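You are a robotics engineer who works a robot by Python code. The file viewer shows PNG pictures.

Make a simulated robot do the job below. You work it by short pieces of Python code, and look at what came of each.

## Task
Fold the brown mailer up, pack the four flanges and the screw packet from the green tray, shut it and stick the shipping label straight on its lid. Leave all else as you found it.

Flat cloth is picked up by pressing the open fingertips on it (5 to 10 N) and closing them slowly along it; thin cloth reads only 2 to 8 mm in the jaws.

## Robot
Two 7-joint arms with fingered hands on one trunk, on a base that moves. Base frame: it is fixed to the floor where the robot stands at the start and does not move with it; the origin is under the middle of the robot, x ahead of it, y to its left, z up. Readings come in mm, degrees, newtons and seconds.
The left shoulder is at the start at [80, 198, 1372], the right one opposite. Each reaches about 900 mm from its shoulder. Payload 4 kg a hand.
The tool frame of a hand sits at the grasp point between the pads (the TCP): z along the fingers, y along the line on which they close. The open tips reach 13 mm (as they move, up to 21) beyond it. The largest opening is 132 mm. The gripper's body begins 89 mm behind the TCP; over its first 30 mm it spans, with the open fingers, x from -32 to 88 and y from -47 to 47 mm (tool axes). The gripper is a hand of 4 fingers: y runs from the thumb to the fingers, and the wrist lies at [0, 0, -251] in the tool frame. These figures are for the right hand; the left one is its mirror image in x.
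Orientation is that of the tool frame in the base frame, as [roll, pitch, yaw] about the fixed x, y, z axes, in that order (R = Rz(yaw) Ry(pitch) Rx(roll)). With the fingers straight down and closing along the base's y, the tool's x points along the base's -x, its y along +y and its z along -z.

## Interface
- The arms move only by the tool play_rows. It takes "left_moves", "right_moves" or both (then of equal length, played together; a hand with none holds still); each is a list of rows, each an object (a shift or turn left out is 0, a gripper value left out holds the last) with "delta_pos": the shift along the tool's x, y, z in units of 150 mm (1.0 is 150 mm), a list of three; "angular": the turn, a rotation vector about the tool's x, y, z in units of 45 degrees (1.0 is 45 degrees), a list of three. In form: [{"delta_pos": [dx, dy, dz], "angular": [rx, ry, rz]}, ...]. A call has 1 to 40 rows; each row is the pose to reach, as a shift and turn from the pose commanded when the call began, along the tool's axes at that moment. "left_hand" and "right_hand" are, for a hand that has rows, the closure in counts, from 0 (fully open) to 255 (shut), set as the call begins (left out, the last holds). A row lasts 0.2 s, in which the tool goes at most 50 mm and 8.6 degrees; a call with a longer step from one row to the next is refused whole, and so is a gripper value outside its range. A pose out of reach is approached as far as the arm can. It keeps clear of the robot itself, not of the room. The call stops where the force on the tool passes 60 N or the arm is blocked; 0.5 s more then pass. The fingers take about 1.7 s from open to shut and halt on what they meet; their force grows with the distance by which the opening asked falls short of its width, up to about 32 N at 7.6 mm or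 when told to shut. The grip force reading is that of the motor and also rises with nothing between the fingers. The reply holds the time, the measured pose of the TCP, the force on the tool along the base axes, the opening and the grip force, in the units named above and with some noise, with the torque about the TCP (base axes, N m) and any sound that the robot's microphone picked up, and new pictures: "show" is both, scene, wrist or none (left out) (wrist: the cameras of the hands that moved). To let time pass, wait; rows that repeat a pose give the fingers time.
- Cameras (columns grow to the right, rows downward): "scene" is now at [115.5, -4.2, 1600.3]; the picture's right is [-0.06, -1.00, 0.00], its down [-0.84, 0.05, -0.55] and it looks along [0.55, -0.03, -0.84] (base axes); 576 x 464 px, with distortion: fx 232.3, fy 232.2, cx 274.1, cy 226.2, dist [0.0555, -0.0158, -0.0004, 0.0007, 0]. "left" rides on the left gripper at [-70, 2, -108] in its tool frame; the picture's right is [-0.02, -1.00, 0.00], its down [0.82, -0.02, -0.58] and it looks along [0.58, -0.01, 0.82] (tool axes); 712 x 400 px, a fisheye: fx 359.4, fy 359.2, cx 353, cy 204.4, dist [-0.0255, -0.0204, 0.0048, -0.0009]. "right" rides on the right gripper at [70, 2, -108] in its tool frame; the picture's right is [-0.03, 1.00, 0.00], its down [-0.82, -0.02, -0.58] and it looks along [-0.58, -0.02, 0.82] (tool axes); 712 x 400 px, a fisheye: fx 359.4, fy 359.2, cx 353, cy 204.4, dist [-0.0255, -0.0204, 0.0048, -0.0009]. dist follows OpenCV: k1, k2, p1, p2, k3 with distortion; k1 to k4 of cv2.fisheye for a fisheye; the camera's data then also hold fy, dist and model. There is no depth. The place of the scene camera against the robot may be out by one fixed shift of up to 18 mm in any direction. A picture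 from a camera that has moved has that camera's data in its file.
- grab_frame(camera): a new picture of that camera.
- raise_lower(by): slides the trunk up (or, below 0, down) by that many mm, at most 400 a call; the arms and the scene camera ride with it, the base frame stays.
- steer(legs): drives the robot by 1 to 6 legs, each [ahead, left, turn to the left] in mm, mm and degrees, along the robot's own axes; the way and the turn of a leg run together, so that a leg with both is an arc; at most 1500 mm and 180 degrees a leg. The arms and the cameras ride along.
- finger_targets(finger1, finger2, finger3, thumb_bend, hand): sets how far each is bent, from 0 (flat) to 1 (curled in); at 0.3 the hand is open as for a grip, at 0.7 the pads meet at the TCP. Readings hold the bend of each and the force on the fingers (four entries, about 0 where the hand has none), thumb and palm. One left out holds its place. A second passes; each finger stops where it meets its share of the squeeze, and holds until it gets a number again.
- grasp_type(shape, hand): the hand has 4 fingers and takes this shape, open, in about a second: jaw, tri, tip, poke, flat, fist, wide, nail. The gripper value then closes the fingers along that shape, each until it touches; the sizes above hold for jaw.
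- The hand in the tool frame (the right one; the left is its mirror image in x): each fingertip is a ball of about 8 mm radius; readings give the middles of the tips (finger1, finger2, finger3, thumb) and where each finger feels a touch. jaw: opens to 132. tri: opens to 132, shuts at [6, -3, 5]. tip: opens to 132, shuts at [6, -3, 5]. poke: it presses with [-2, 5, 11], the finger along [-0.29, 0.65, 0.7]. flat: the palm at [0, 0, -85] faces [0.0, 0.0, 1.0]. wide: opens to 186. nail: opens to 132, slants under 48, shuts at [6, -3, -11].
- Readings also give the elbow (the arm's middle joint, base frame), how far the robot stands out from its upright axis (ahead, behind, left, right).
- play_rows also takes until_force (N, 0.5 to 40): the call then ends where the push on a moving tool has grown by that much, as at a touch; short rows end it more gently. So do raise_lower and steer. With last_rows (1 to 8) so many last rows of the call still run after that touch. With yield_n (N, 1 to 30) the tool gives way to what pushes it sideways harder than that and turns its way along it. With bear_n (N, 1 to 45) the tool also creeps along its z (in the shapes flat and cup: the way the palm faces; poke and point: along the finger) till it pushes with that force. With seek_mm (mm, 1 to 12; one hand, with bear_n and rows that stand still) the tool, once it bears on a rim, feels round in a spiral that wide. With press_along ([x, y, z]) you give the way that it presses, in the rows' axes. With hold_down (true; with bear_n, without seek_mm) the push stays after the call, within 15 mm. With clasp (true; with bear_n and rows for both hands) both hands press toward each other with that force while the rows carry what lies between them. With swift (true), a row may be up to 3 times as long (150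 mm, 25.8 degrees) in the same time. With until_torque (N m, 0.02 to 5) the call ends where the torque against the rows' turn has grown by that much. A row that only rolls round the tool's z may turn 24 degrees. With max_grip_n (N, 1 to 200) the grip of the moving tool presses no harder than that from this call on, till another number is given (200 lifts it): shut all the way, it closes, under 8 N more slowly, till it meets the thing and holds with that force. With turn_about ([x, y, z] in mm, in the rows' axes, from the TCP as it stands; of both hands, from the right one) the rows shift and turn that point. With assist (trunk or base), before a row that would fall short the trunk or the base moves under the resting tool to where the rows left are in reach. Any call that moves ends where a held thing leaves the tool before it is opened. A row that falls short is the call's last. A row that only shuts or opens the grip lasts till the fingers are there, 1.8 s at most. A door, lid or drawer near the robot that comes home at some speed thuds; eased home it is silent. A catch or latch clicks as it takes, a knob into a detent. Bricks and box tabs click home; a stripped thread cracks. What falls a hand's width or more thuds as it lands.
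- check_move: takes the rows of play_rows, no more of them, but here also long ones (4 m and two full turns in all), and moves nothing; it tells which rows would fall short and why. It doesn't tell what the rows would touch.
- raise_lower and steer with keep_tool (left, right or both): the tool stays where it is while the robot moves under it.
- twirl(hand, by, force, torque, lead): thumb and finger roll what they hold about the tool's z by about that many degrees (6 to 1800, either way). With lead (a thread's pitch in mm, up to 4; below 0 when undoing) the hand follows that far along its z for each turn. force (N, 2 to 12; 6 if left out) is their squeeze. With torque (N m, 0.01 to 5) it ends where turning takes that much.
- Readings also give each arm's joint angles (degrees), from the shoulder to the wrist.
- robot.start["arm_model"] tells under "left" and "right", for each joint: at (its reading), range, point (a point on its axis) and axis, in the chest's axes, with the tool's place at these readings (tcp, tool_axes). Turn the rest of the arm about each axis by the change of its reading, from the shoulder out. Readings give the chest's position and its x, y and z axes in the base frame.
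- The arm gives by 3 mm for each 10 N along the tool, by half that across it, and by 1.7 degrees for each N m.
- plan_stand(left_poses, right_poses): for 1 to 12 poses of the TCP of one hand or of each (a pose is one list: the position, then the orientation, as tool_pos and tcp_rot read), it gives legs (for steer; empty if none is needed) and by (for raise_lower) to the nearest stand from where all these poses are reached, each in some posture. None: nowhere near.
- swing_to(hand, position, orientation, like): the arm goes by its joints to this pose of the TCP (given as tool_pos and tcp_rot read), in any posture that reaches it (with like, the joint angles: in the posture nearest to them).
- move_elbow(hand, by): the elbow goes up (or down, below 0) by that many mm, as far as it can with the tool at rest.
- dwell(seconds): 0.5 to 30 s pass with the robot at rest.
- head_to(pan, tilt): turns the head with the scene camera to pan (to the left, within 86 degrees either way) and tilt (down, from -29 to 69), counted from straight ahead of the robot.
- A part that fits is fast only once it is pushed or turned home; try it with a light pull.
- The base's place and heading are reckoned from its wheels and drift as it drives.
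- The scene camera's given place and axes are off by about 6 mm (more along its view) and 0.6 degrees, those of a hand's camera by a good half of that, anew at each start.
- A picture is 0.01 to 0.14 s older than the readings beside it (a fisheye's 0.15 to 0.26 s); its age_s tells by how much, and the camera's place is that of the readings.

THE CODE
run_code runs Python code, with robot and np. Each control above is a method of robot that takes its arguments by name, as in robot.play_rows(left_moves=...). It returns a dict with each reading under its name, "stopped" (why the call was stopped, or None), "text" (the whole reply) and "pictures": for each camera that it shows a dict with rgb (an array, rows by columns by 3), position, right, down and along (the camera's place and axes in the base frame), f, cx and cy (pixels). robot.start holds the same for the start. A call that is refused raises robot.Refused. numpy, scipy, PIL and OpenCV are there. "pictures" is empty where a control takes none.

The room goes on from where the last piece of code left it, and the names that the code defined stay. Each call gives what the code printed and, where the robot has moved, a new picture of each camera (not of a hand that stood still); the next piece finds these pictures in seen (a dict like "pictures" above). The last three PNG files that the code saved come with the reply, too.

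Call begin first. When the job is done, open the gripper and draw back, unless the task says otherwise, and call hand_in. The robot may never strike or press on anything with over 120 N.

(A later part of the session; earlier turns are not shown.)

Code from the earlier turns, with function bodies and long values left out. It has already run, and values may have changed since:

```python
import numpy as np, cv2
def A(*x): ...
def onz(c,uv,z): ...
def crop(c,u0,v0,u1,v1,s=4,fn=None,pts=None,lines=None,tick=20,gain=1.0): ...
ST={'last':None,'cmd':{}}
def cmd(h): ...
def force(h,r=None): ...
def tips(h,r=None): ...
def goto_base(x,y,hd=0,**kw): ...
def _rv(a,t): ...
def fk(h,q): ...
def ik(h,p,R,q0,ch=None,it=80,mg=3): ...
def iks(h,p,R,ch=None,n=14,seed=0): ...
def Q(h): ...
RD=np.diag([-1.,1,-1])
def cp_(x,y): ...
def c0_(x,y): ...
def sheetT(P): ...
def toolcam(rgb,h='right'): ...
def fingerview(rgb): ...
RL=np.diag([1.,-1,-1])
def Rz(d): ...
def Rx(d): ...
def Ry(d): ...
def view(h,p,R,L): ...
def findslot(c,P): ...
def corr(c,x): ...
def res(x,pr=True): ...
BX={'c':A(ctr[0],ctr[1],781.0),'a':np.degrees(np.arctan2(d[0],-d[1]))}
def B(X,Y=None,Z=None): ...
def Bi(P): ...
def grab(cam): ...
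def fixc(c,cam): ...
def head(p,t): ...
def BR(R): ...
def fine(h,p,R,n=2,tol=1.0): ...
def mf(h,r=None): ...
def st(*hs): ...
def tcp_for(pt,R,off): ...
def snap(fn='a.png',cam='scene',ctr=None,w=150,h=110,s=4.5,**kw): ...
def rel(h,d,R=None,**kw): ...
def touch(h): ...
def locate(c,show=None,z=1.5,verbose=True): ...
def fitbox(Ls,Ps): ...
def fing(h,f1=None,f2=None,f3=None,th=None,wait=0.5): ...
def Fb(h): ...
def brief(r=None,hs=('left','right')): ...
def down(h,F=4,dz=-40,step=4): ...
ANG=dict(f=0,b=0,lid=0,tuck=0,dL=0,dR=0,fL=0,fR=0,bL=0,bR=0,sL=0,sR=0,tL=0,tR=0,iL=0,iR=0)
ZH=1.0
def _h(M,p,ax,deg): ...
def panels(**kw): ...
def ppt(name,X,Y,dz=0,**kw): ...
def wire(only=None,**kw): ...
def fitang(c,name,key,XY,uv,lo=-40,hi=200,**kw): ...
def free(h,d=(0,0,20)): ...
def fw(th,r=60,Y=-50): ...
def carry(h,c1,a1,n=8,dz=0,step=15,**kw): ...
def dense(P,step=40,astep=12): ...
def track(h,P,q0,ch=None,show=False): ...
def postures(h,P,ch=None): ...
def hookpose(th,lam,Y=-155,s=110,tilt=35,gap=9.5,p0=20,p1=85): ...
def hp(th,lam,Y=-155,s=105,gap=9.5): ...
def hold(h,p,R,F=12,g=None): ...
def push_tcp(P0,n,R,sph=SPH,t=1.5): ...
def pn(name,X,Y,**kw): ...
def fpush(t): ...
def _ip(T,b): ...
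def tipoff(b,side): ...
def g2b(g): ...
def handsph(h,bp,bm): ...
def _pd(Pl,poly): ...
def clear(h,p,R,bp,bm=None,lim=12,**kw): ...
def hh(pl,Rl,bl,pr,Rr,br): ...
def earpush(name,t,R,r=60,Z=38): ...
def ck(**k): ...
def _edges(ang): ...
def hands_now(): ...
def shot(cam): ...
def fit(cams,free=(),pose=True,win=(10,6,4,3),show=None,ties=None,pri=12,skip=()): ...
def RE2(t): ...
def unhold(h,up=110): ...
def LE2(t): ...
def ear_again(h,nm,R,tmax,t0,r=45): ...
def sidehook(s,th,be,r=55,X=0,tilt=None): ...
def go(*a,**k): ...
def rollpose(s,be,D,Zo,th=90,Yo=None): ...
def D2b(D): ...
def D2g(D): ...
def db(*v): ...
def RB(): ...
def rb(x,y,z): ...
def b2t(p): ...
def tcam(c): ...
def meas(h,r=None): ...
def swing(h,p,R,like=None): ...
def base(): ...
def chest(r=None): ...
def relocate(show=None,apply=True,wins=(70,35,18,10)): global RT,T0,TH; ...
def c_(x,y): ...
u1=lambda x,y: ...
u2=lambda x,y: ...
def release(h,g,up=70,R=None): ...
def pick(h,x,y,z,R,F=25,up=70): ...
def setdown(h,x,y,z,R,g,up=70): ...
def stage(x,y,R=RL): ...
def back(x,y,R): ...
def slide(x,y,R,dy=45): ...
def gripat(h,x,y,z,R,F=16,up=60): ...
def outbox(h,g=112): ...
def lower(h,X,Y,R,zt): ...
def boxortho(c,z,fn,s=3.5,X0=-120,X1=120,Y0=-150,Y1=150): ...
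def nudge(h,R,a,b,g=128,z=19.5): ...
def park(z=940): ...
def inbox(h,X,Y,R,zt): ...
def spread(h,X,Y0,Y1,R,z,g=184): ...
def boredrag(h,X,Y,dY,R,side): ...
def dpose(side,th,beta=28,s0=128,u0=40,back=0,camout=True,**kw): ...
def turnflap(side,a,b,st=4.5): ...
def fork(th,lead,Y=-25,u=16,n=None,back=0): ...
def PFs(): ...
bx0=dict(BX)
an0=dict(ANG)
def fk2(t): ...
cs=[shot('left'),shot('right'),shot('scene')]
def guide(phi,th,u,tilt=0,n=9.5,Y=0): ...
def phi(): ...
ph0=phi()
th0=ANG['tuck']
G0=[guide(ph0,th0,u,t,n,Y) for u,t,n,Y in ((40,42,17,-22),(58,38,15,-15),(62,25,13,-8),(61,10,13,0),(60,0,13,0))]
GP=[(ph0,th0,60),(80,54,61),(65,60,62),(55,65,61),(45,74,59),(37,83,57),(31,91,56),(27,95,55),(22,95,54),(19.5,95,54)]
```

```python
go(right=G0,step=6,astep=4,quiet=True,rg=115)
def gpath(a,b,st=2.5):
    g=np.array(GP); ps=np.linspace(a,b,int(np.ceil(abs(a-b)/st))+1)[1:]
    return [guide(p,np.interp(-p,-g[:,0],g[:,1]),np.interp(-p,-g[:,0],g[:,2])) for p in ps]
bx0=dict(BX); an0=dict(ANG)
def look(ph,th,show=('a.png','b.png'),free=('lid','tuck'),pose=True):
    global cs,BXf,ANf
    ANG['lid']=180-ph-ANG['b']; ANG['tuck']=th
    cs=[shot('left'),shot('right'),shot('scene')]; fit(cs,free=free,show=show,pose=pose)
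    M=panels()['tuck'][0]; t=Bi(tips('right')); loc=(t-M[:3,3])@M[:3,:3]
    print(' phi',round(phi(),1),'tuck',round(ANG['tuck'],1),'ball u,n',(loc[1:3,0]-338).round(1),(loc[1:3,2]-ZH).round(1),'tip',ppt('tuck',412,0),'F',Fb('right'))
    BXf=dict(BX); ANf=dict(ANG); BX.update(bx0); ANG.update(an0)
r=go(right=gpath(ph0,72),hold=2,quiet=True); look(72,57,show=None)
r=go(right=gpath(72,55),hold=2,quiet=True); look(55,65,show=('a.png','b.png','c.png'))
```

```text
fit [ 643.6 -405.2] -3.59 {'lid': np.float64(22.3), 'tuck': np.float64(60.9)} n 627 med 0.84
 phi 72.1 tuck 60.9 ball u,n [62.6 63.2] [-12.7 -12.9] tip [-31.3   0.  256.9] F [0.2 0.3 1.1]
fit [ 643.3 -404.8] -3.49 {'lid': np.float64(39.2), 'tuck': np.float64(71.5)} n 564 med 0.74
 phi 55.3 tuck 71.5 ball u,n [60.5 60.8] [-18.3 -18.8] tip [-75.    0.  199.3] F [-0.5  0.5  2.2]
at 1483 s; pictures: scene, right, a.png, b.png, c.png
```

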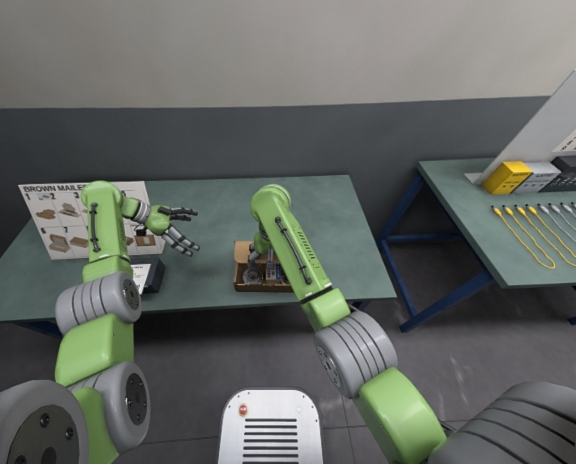

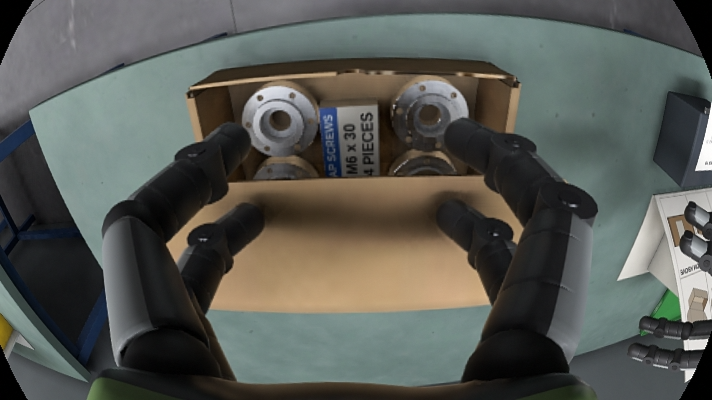

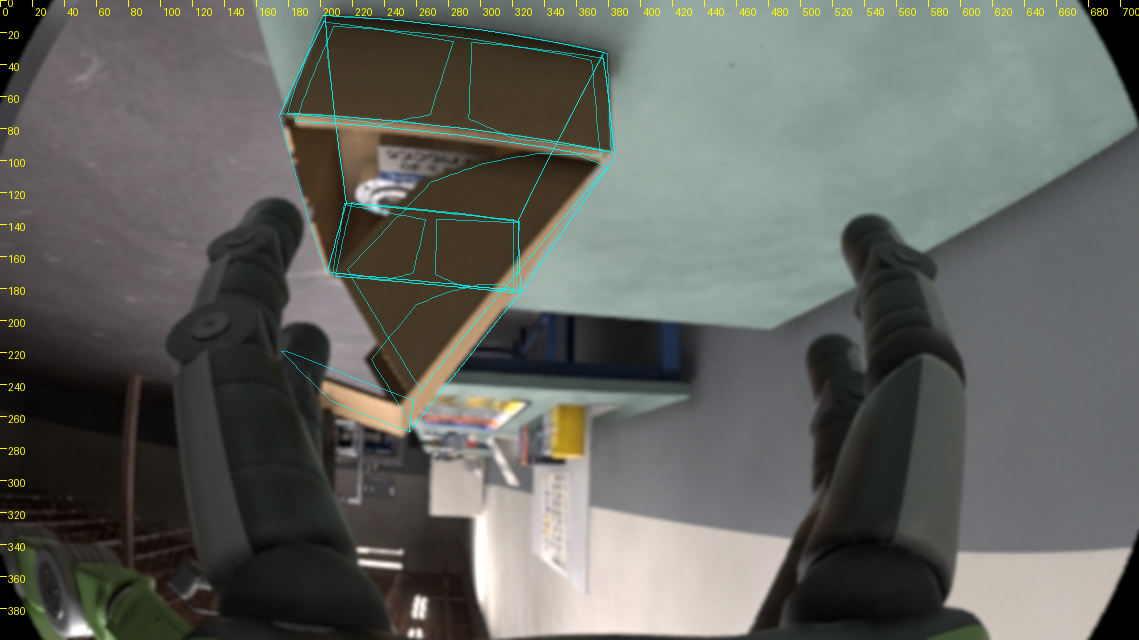

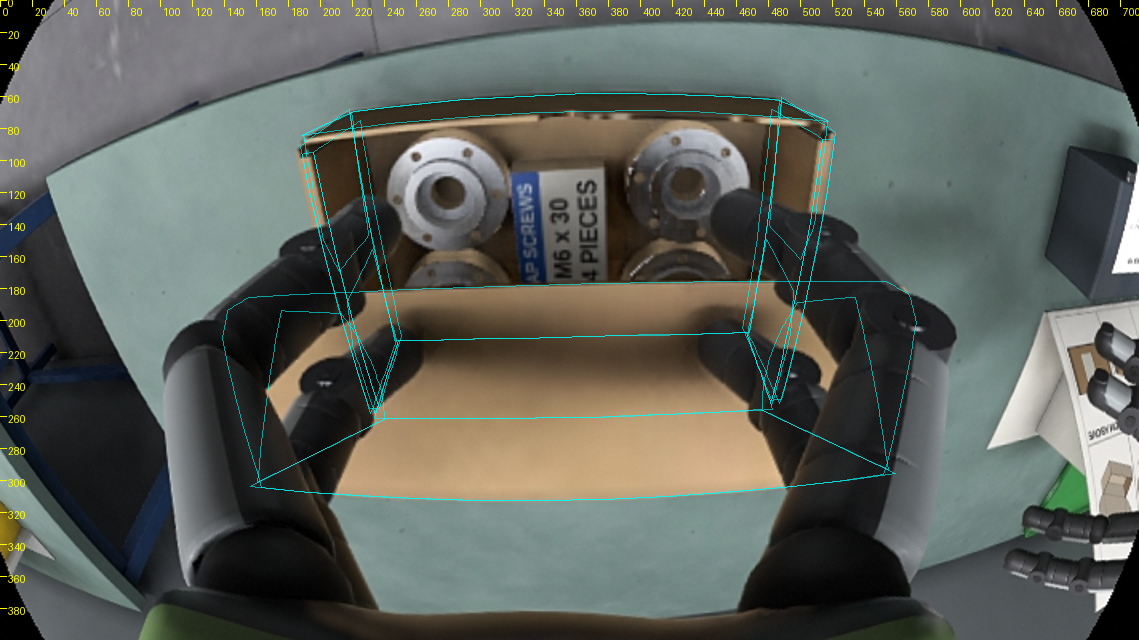

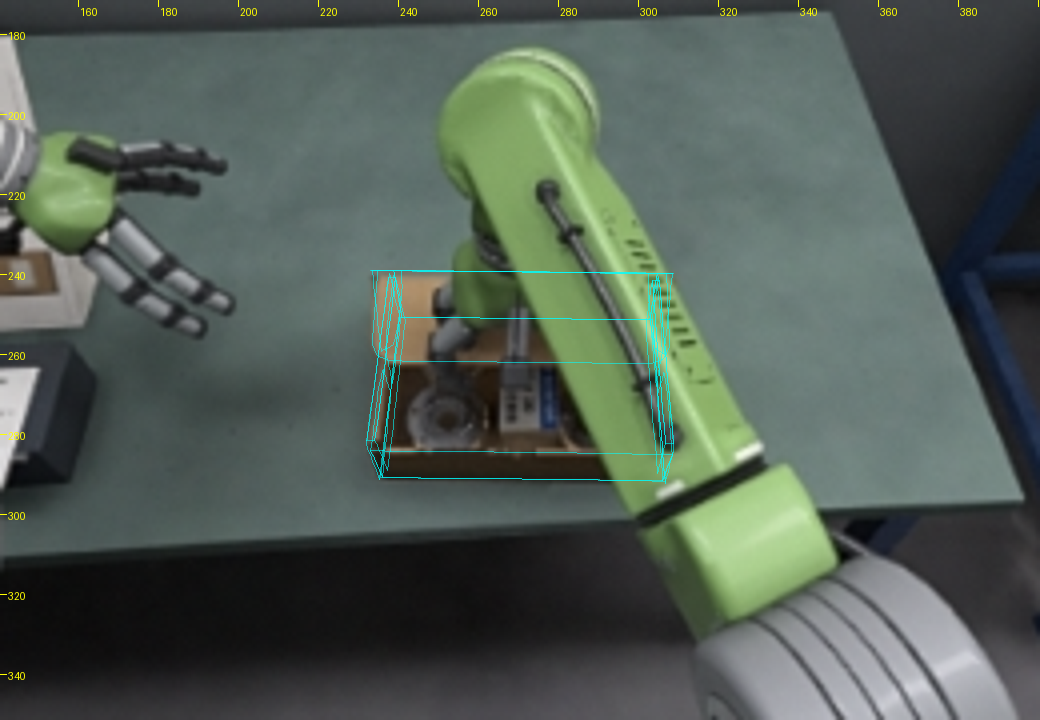

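```python
RvL=BR(Rz(-85)@Ry(-40)@RL)
go(left=(B(-55,240,130),RvL),step=15,astep=5,quiet=True,hold=3)
an0['b']=89; ANG.update(an0)
look(56,68,free=('f','b','lid','tuck'),show=('a.png','b.png')); print(ANf)
crop(cs[0],200,20,560,330,s=3.2,fn='c.png')
```

```text
fit [ 643.3 -405.5] -3.3 {'f': np.float64(87.3), 'b': np.float64(92.2), 'lid': np.float64(30.6), 'tuck': np.float64(69.5)} n 607 med 0.67
 phi 57.2 tuck 69.5 ball u,n [58.4 59.1] [ -9.8 -10.3] tip [-80.4   0.  207.9] F [-0.5  0.3  2.2]
{'f': np.float64(87.27210832420833), 'b': np.float64(92.1582543966518), 'lid': np.float64(30.610040608459933), 'tuck': np.float64(69.45031360749306), 'dL': 94, 'dR': 93, 'fL': 90, 'fR': 90, 'bL': 90, 'bR': 90, 'sL': np.float64(88.62844263296579), 'sR': np.float64(90.7112740208245), 'tL': 90, 'tR': 90, 'iL': 90, 'iR': 90}
at 1485 s; pictures: scene, left, a.png, b.png, c.png
```

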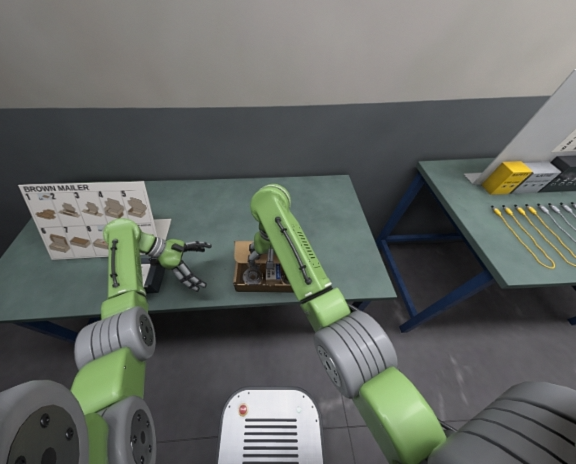

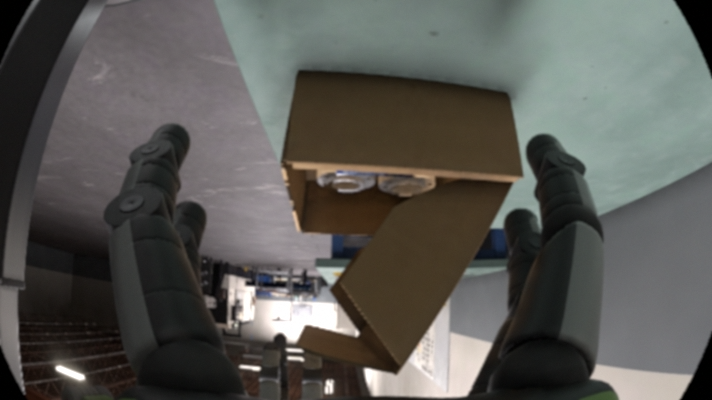

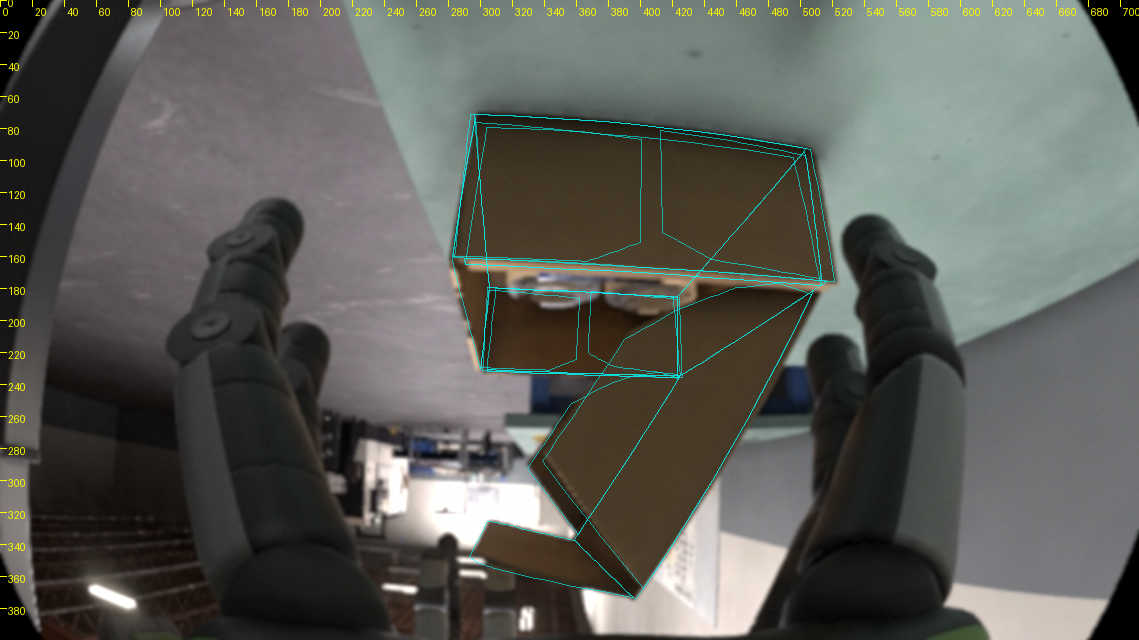

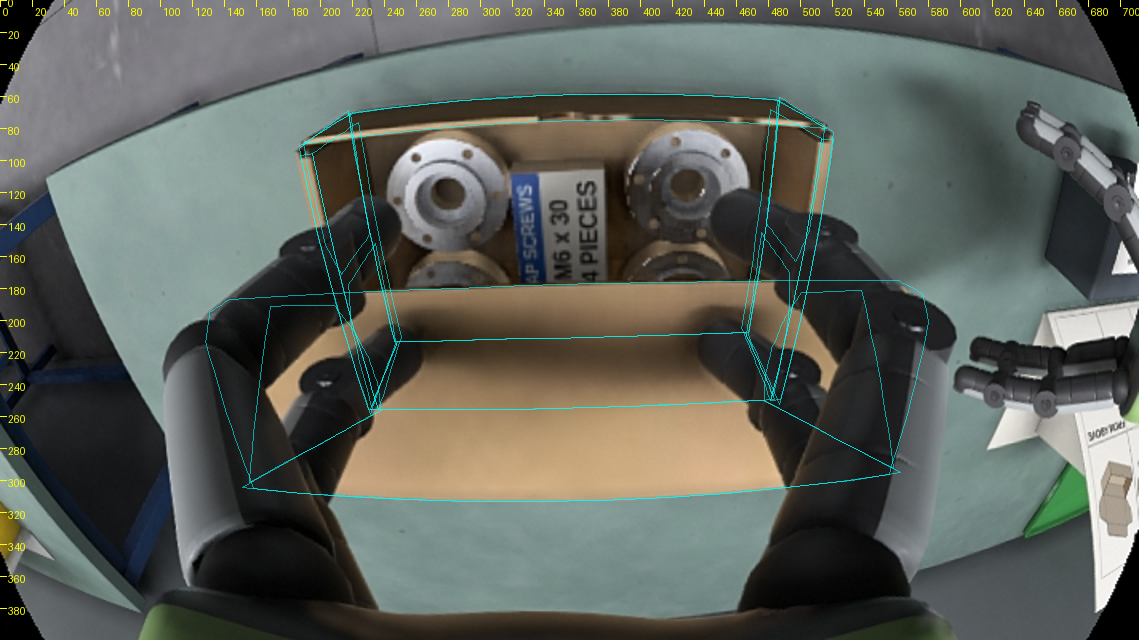

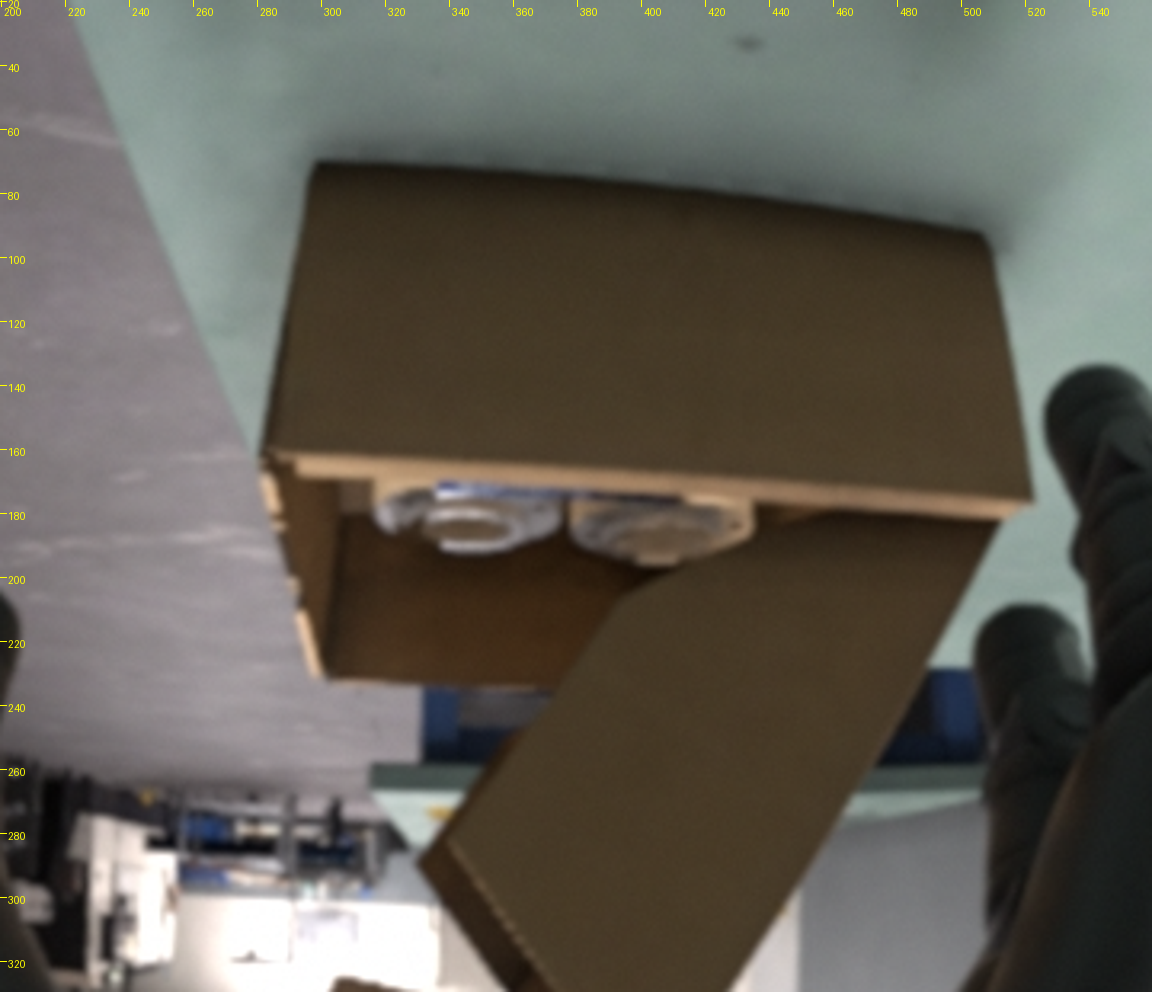

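```python
an0['b']=85.5; ANG.update(an0)
r=go(right=gpath(55,45,2),hold=2,quiet=True); ANG['b']=90; look(46,78,free=('b','lid','tuck'),show=None); print('b',ANf['b'])
r=go(right=gpath(45,37,2),hold=2,quiet=True); ANG['b']=88; look(38,85,free=('f','b','lid','tuck'),show=('a.png','b.png')); print('f,b',ANf['f'],ANf['b'])
crop(cs[0],200,20,560,330,s=3.2,fn='c.png')
```

```text
fit [ 643.3 -404.7] -3.66 {'b': np.float64(90.9), 'lid': np.float64(43.6), 'tuck': np.float64(73.6)} n 526 med 0.78
 phi 45.5 tuck 73.6 ball u,n [54.  53.9] [-8.  -8.4] tip [-99.    0.  166.9] F [-1.9 -0.4  2.3]
b 90.85937388993504
fit [ 642.9 -404.9] -3.29 {'f': np.float64(87.8), 'b': np.float64(90.5), 'lid': np.float64(52.3), 'tuck': np.float64(90.3)} n 495 med 0.5
 phi 37.2 tuck 90.3 ball u,n [51.1 50.9] [-14.4 -14.6] tip [-94.1   0.  123.8] F [-3.  -0.6  2.3]
f,b 87.8366608442758 90.48172657190548
at 1488 s; pictures: scene, right, a.png, b.png, c.png
```

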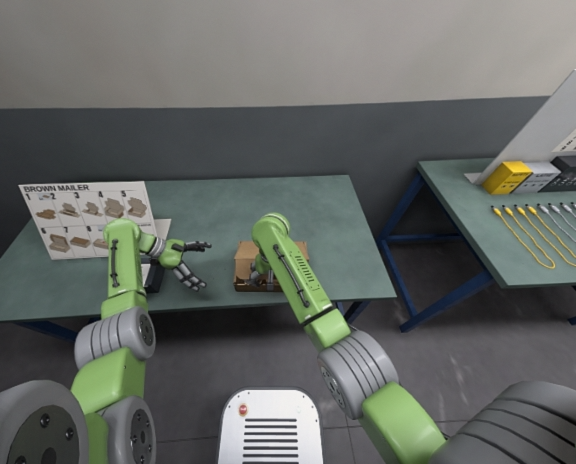

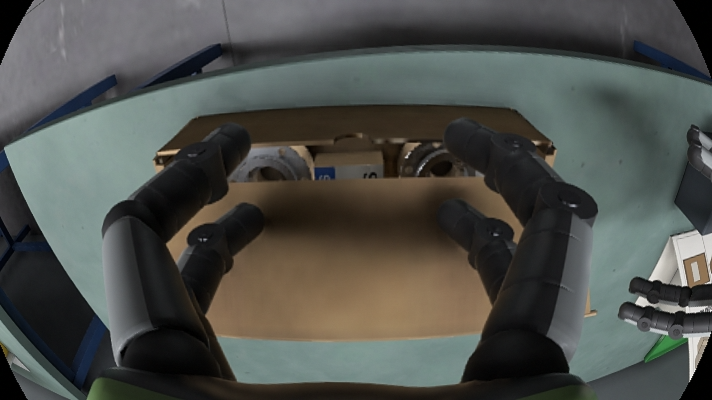

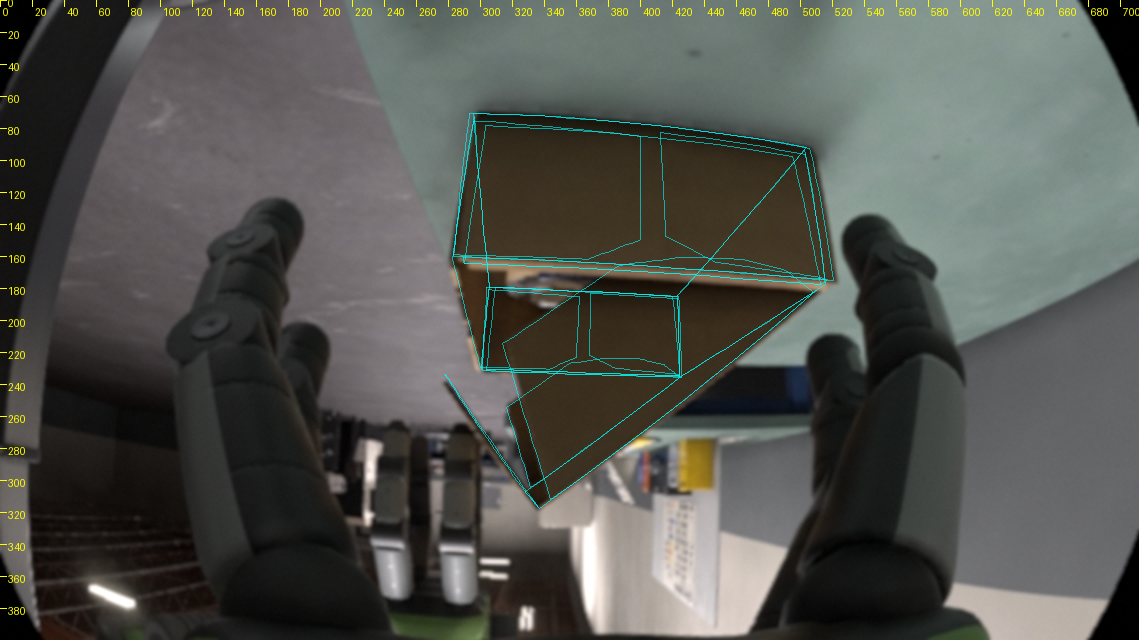

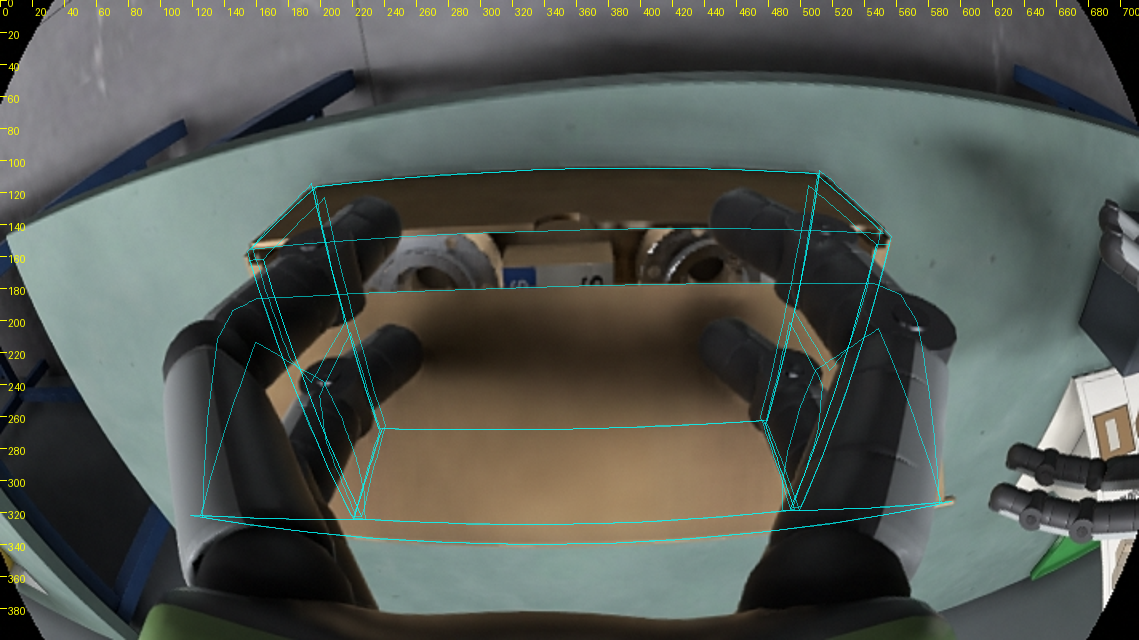

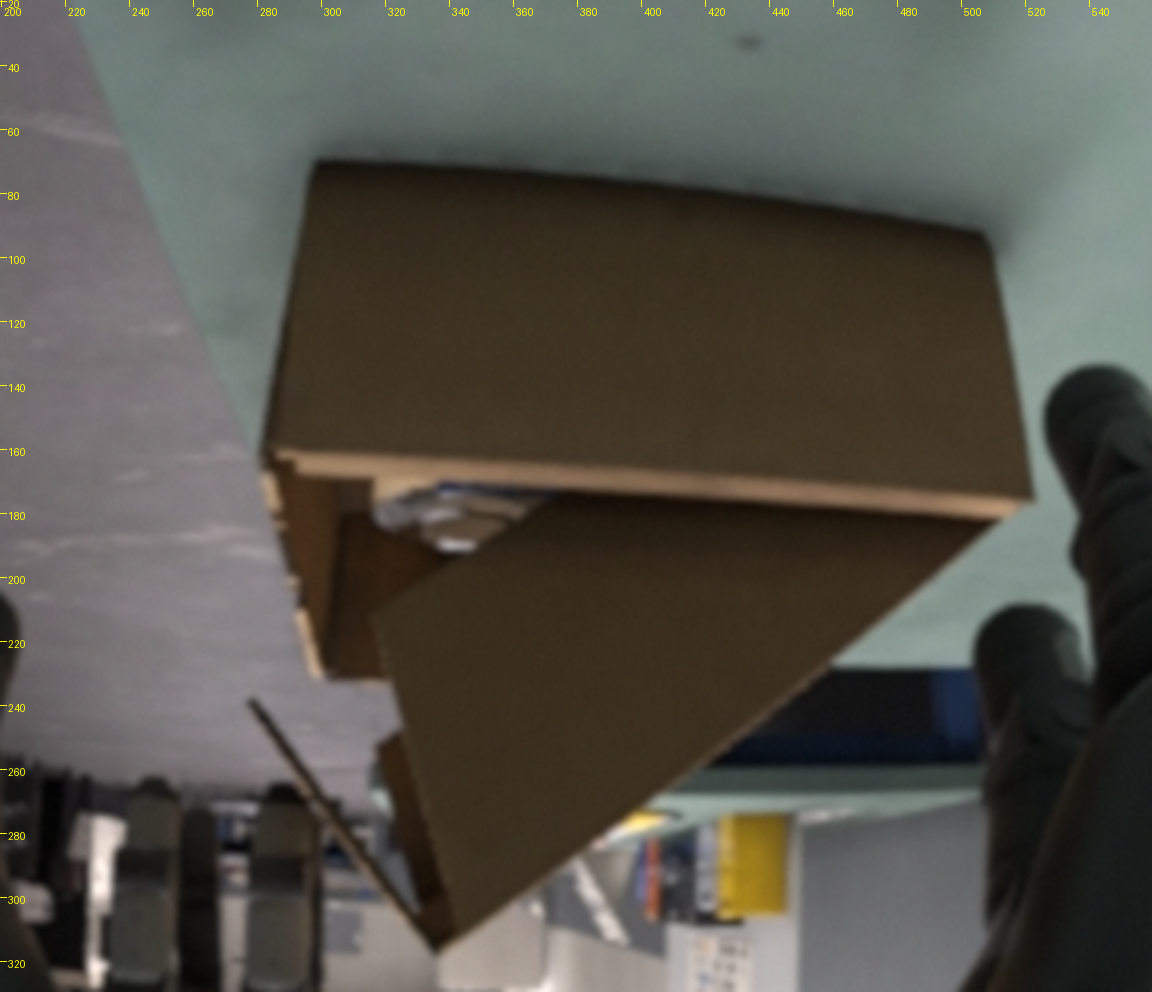

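```python
bx0=dict(BXf); an0=dict(ANf); BX.update(bx0); ANG.update(an0)
for ph,th in ((37.2,90.3),(33,96),(30,100),(26,101),(23,101)):
    print(ph,th,ppt('tuck',412,0,tuck=th,lid=180-ph-ANG['b']),Bi(guide(ph,th,51,n=14.5)[0]))
print('wall top inner',ppt('f',-165,0,dz=1.5), Bi(meas('right')[0]),Bi(cmd('right')[0]))
off=cmd('right')[0]-guide(37.2,90.3,51,n=14.5)[0]; print(off)
def g2(ph,th,u=51,n=14.5): 
    p,R=guide(ph,th,u,n=n); return p+off,R
go(right=[g2(35,93.3,50.7),g2(33,96,50.3),g2(31.5,98,50),g2(30,99.5,49.7)],hold=2,quiet=True)
look(30,99,free=('f','b','lid','tuck'),show=('a.png','b.png')); print('f,b',ANf['f'],ANf['b'])
crop(cs[0],230,120,400,330,s=5,fn='c.png')
```

```text
37.2 90.3 [-94.1   0.  123.8] [-109.9   -0.   155.9]
33 96 [-90.5   0.  106.7] [-111.    -0.   138.8]
30 100 [-86.9   0.   95.5] [-110.7    0.   127. ]
26 101 [-86.4   0.   82.9] [-112.5    0.   113.9]
23 101 [-86.4   0.   73.8] [-113.8    0.   104.3]
wall top inner [-89.4   0.   78. ] [-109.3   -0.3  155.6] [-106.5    1.5  152.9]
[ 3.5  1.3 -3. ]
fit [ 643.5 -404.7] -3.32 {'f': np.float64(87.3), 'b': np.float64(93.5), 'lid': np.float64(56.8), 'tuck': np.float64(103.3)} n 490 med 0.62
 phi 29.6 tuck 103.3 ball u,n [49.2 47.9] [-14.5 -13.6] tip [-87.1   0.   92.9] F [-2.5 -0.5  1.2]
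f,b 87.25274073913366 93.51482009170819
at 1490 s; pictures: scene, right, a.png, b.png, c.png
```

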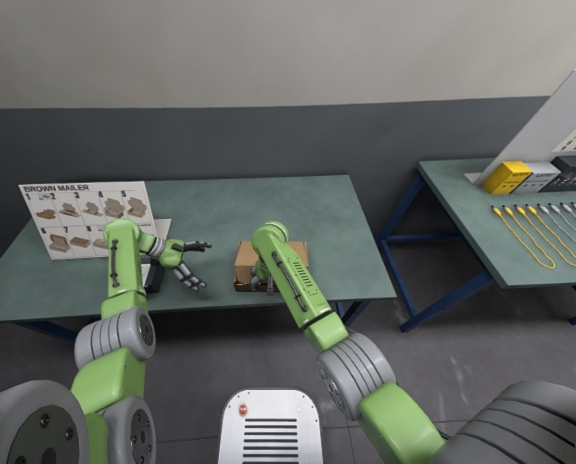

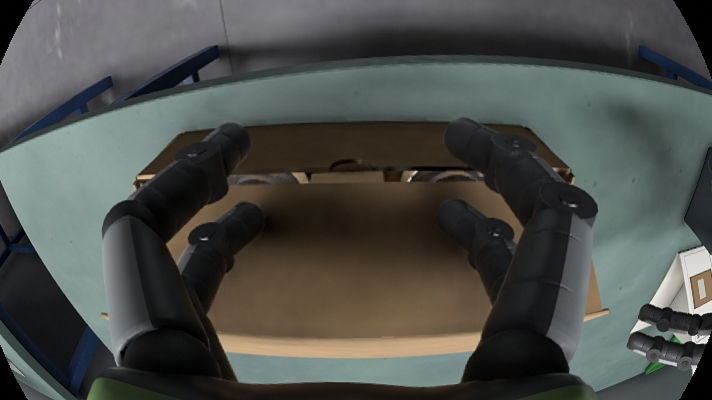

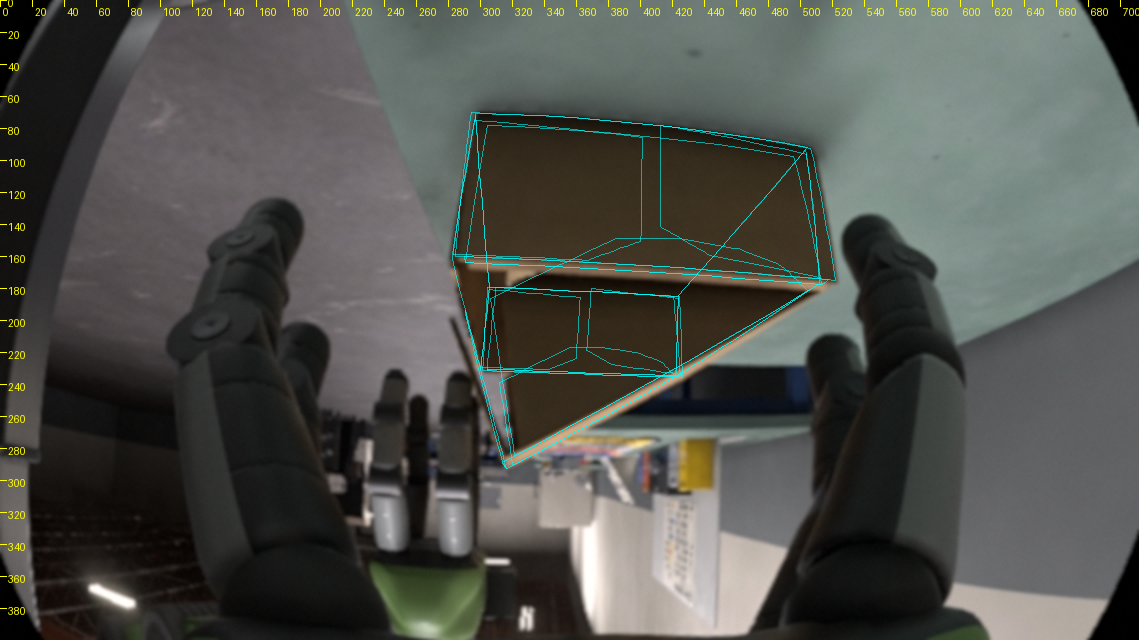

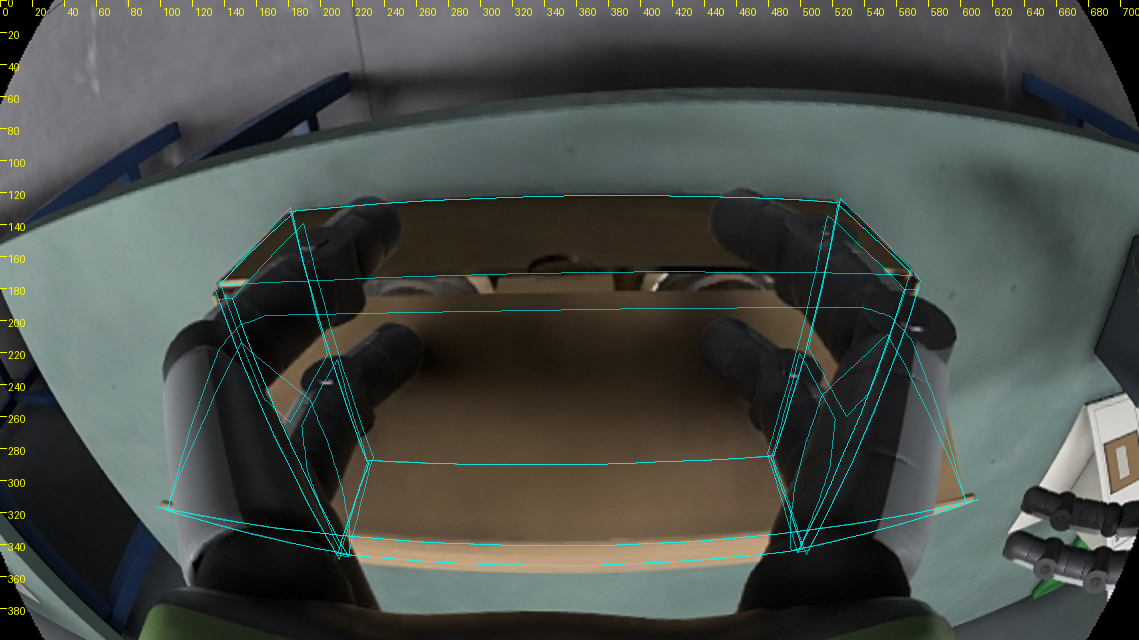

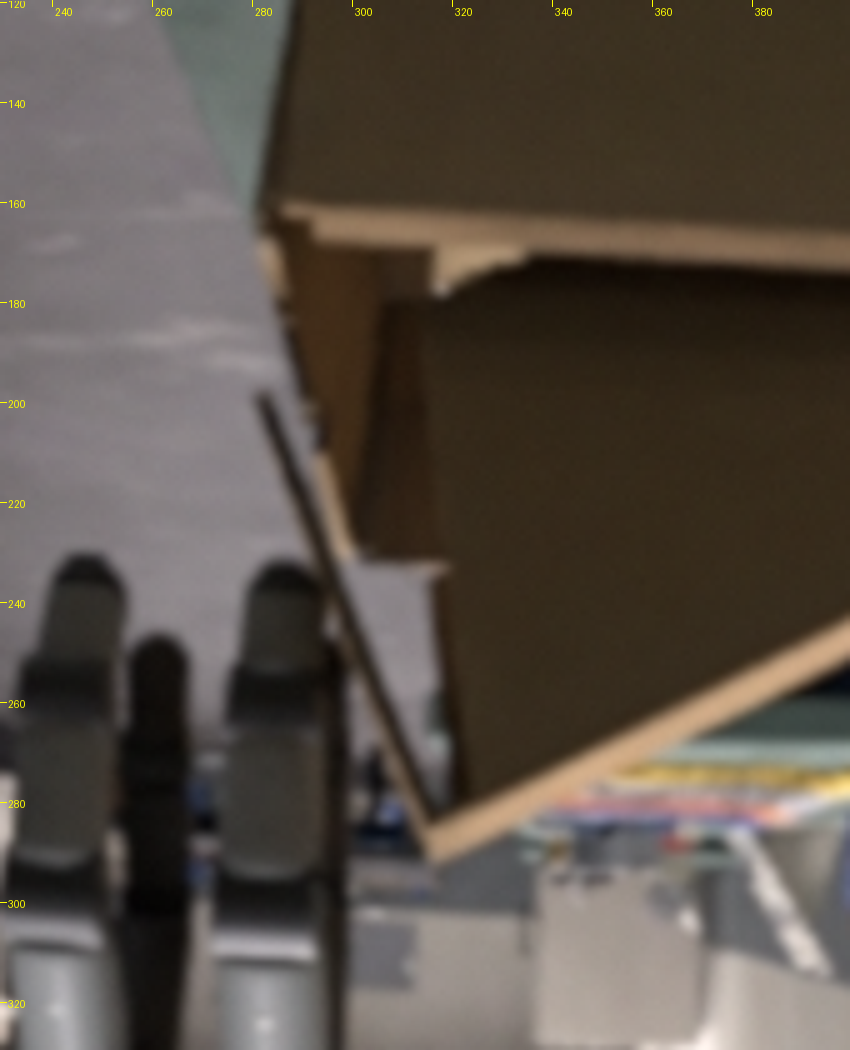

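```python
def ony(c,uv,Y):
    o=Bi(c['position']); q=Bi(onz(c,uv,c['position'][2]-100)); d=q-o
    if d@ (Rz(-BX['a'])@c['along'])<0: d=-d
    return o+d*(Y-o[1])/d[1]
c=cs[0]; print(panels()['tuck'][1],Bi(c['position']))
for nm,uv,Y in (('tip',(282,198),105),('crease',(316,290),122.5),('wall near',(283,167),128),('wall far',(299,231),-128),('hinge',(511,181),122.5),('ball far',(286,239),44),('ball near',(247,238),44)):
    print(nm,ony(c,uv,Y))
print(Bi(tips('right')))
print('right cam tip edge',Bi(onz(cs[1],(355,182),781+95)),Bi(onz(cs[1],(355,182),781+100)),'wall',Bi(onz(cs[1],(400,168),781+78)))
```

```text
[(338, -117), (398, -117), (408, -112), (412, -102), (412, 102), (408, 112), (398, 117), (338, 117)] [-61.7 365.3 169.4]
tip [-92.2 105.   97.3]
crease [-63.8 122.5 165. ]
wall near [-90.5 128.   81. ]
wall far [ -92.4 -128.    79.4]
hinge [ 88.  122.5  79.5]
ball far [-93.2  44.  118.7]
ball near [-129.5   44.   119.6]
[[-128.4   42.3  120.6]
 [ -93.5   44.5  120.8]
 [ -92.3  -45.4  121.8]
 [-129.8  -45.   121. ]]
right cam tip edge [-94.2   2.8  95. ] [-97.3   2.8 100. ] wall [-92.1  26.2  78. ]
at 1490 s; pictures: none, as the robot has not moved
```

```python
def dB(x,y,z): return Rz(BX['a'])@A(x,y,z)
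p,R=cmd('right')
go(right=[(p+dB(1.5,0,-4),R),(p+dB(2.6,0,-9),R),(p+dB(2.6,0,-14),R)],step=2.5,hold=3,quiet=True,pre=False)
print(Bi(tips('right'))[1:3].mean(0),Fb('right'))
cs=[shot('left'),shot('right')]
crop(cs[0],230,120,400,300,s=6,fn='c.png'); crop(cs[1],110,100,600,260,s=2.6,fn='b.png')
```

```text
[-90.6  -0.1 108.7] [-3.3 -0.3  1.6]
at 1492 s; pictures: scene, right, c.png, b.png
```

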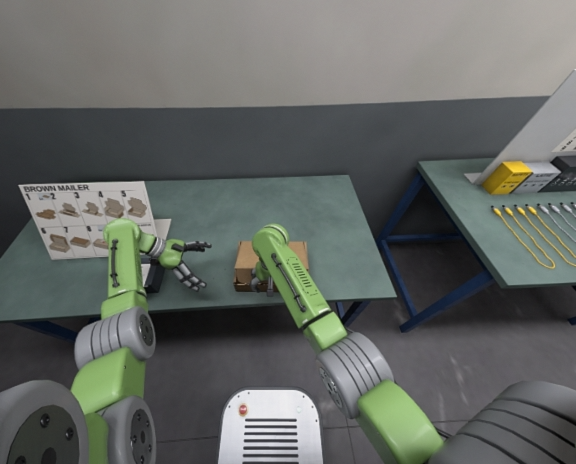

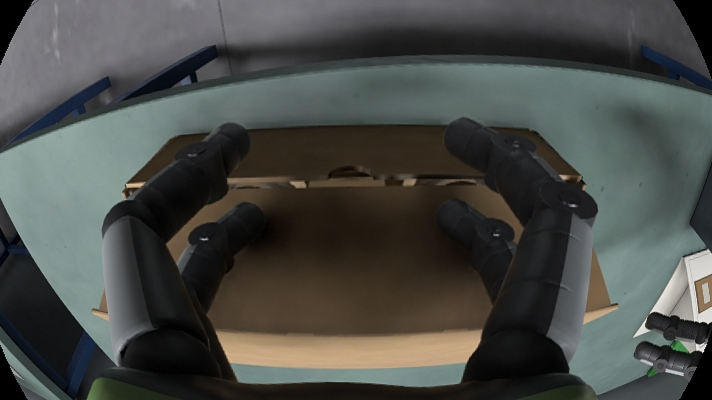

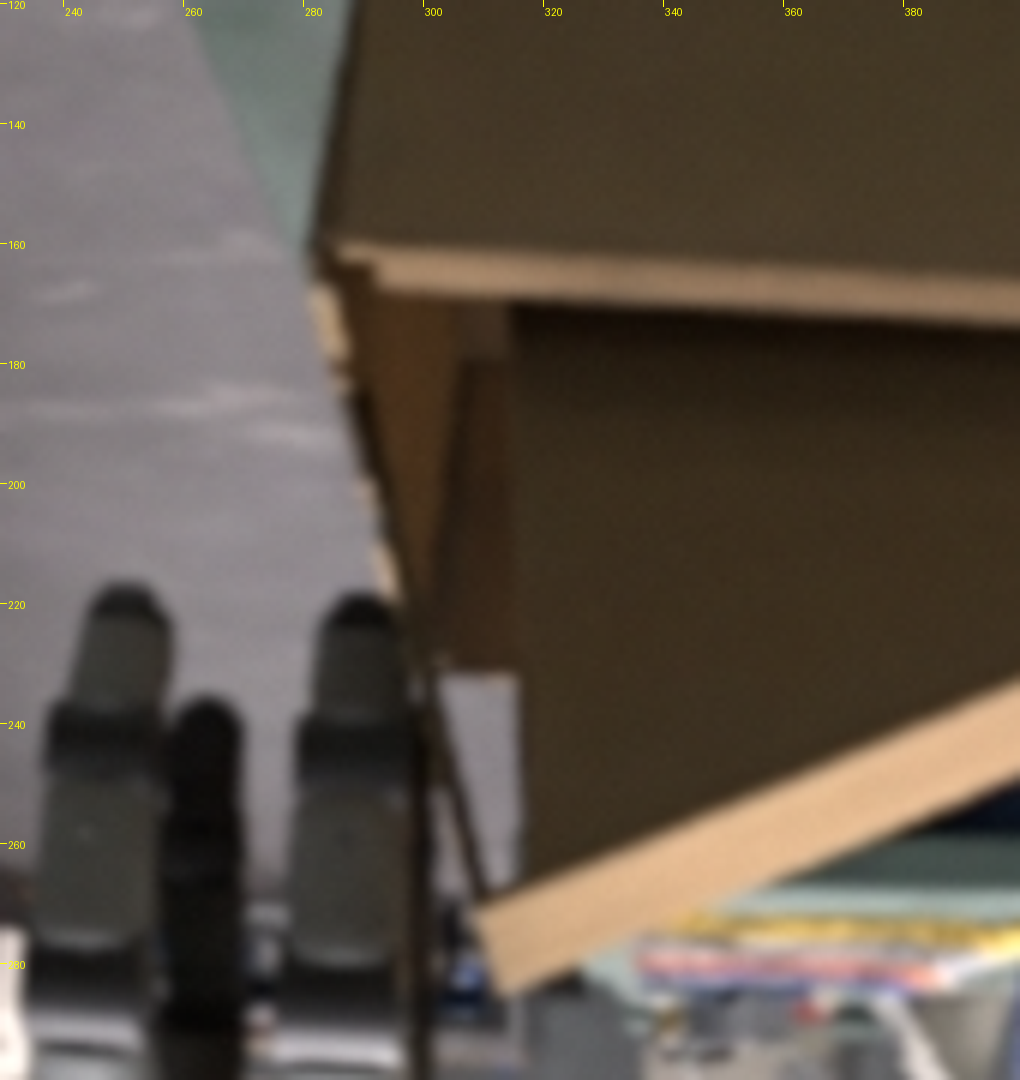

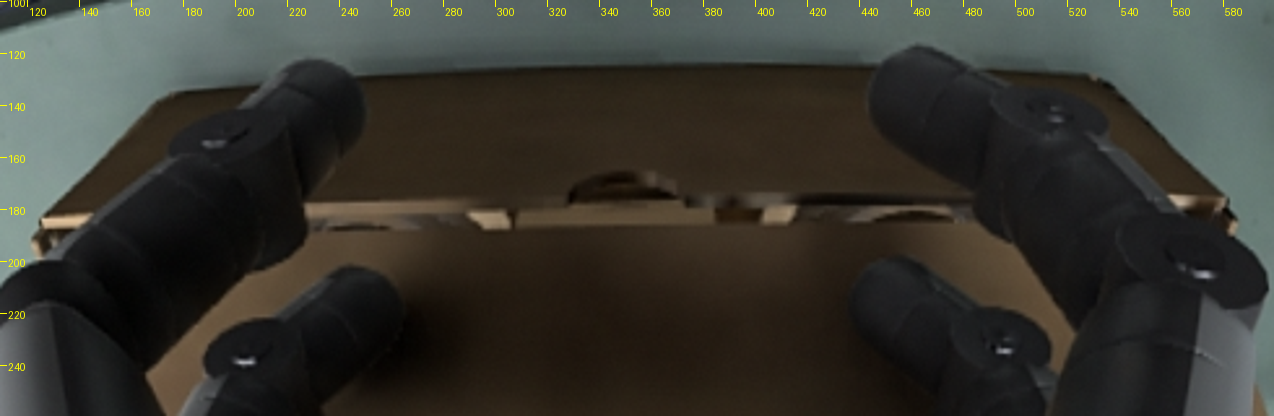

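```python
print(ony(cs[0],(289,185),105),ony(cs[0],(286,172),105))
p,R=cmd('right')
go(right=[(p+dB(0.5,0,-6),R),(p+dB(0.3,0,-10),R),(p+dB(-0.3,0,-15),R)],step=2,hold=3,quiet=True,pre=False)
print(Bi(tips('right'))[1:3].mean(0),Fb('right')); brief(hs=['right'])
cs=[shot('left'),shot('right')]
crop(cs[0],230,120,400,300,s=6,fn='c.png'); crop(cs[1],110,100,600,260,s=2.6,fn='b.png')
```

```text
[-87.5 105.   86.7] [-90.6 105.   76.3]
[-91.2  -0.9  94.6] [-3.3  0.6  1.2]
  TEXT: stops so far: 7
  R p [ 533.5 -399.2  880.5] box [-109.5   -0.6   99.5] F [-3.3  0.8  1.2] w 71.9 ff [0.0, 1.5, 1.8, 0.0, 0.0, 0.0]
at 1495 s; pictures: scene, right, c.png, b.png
```

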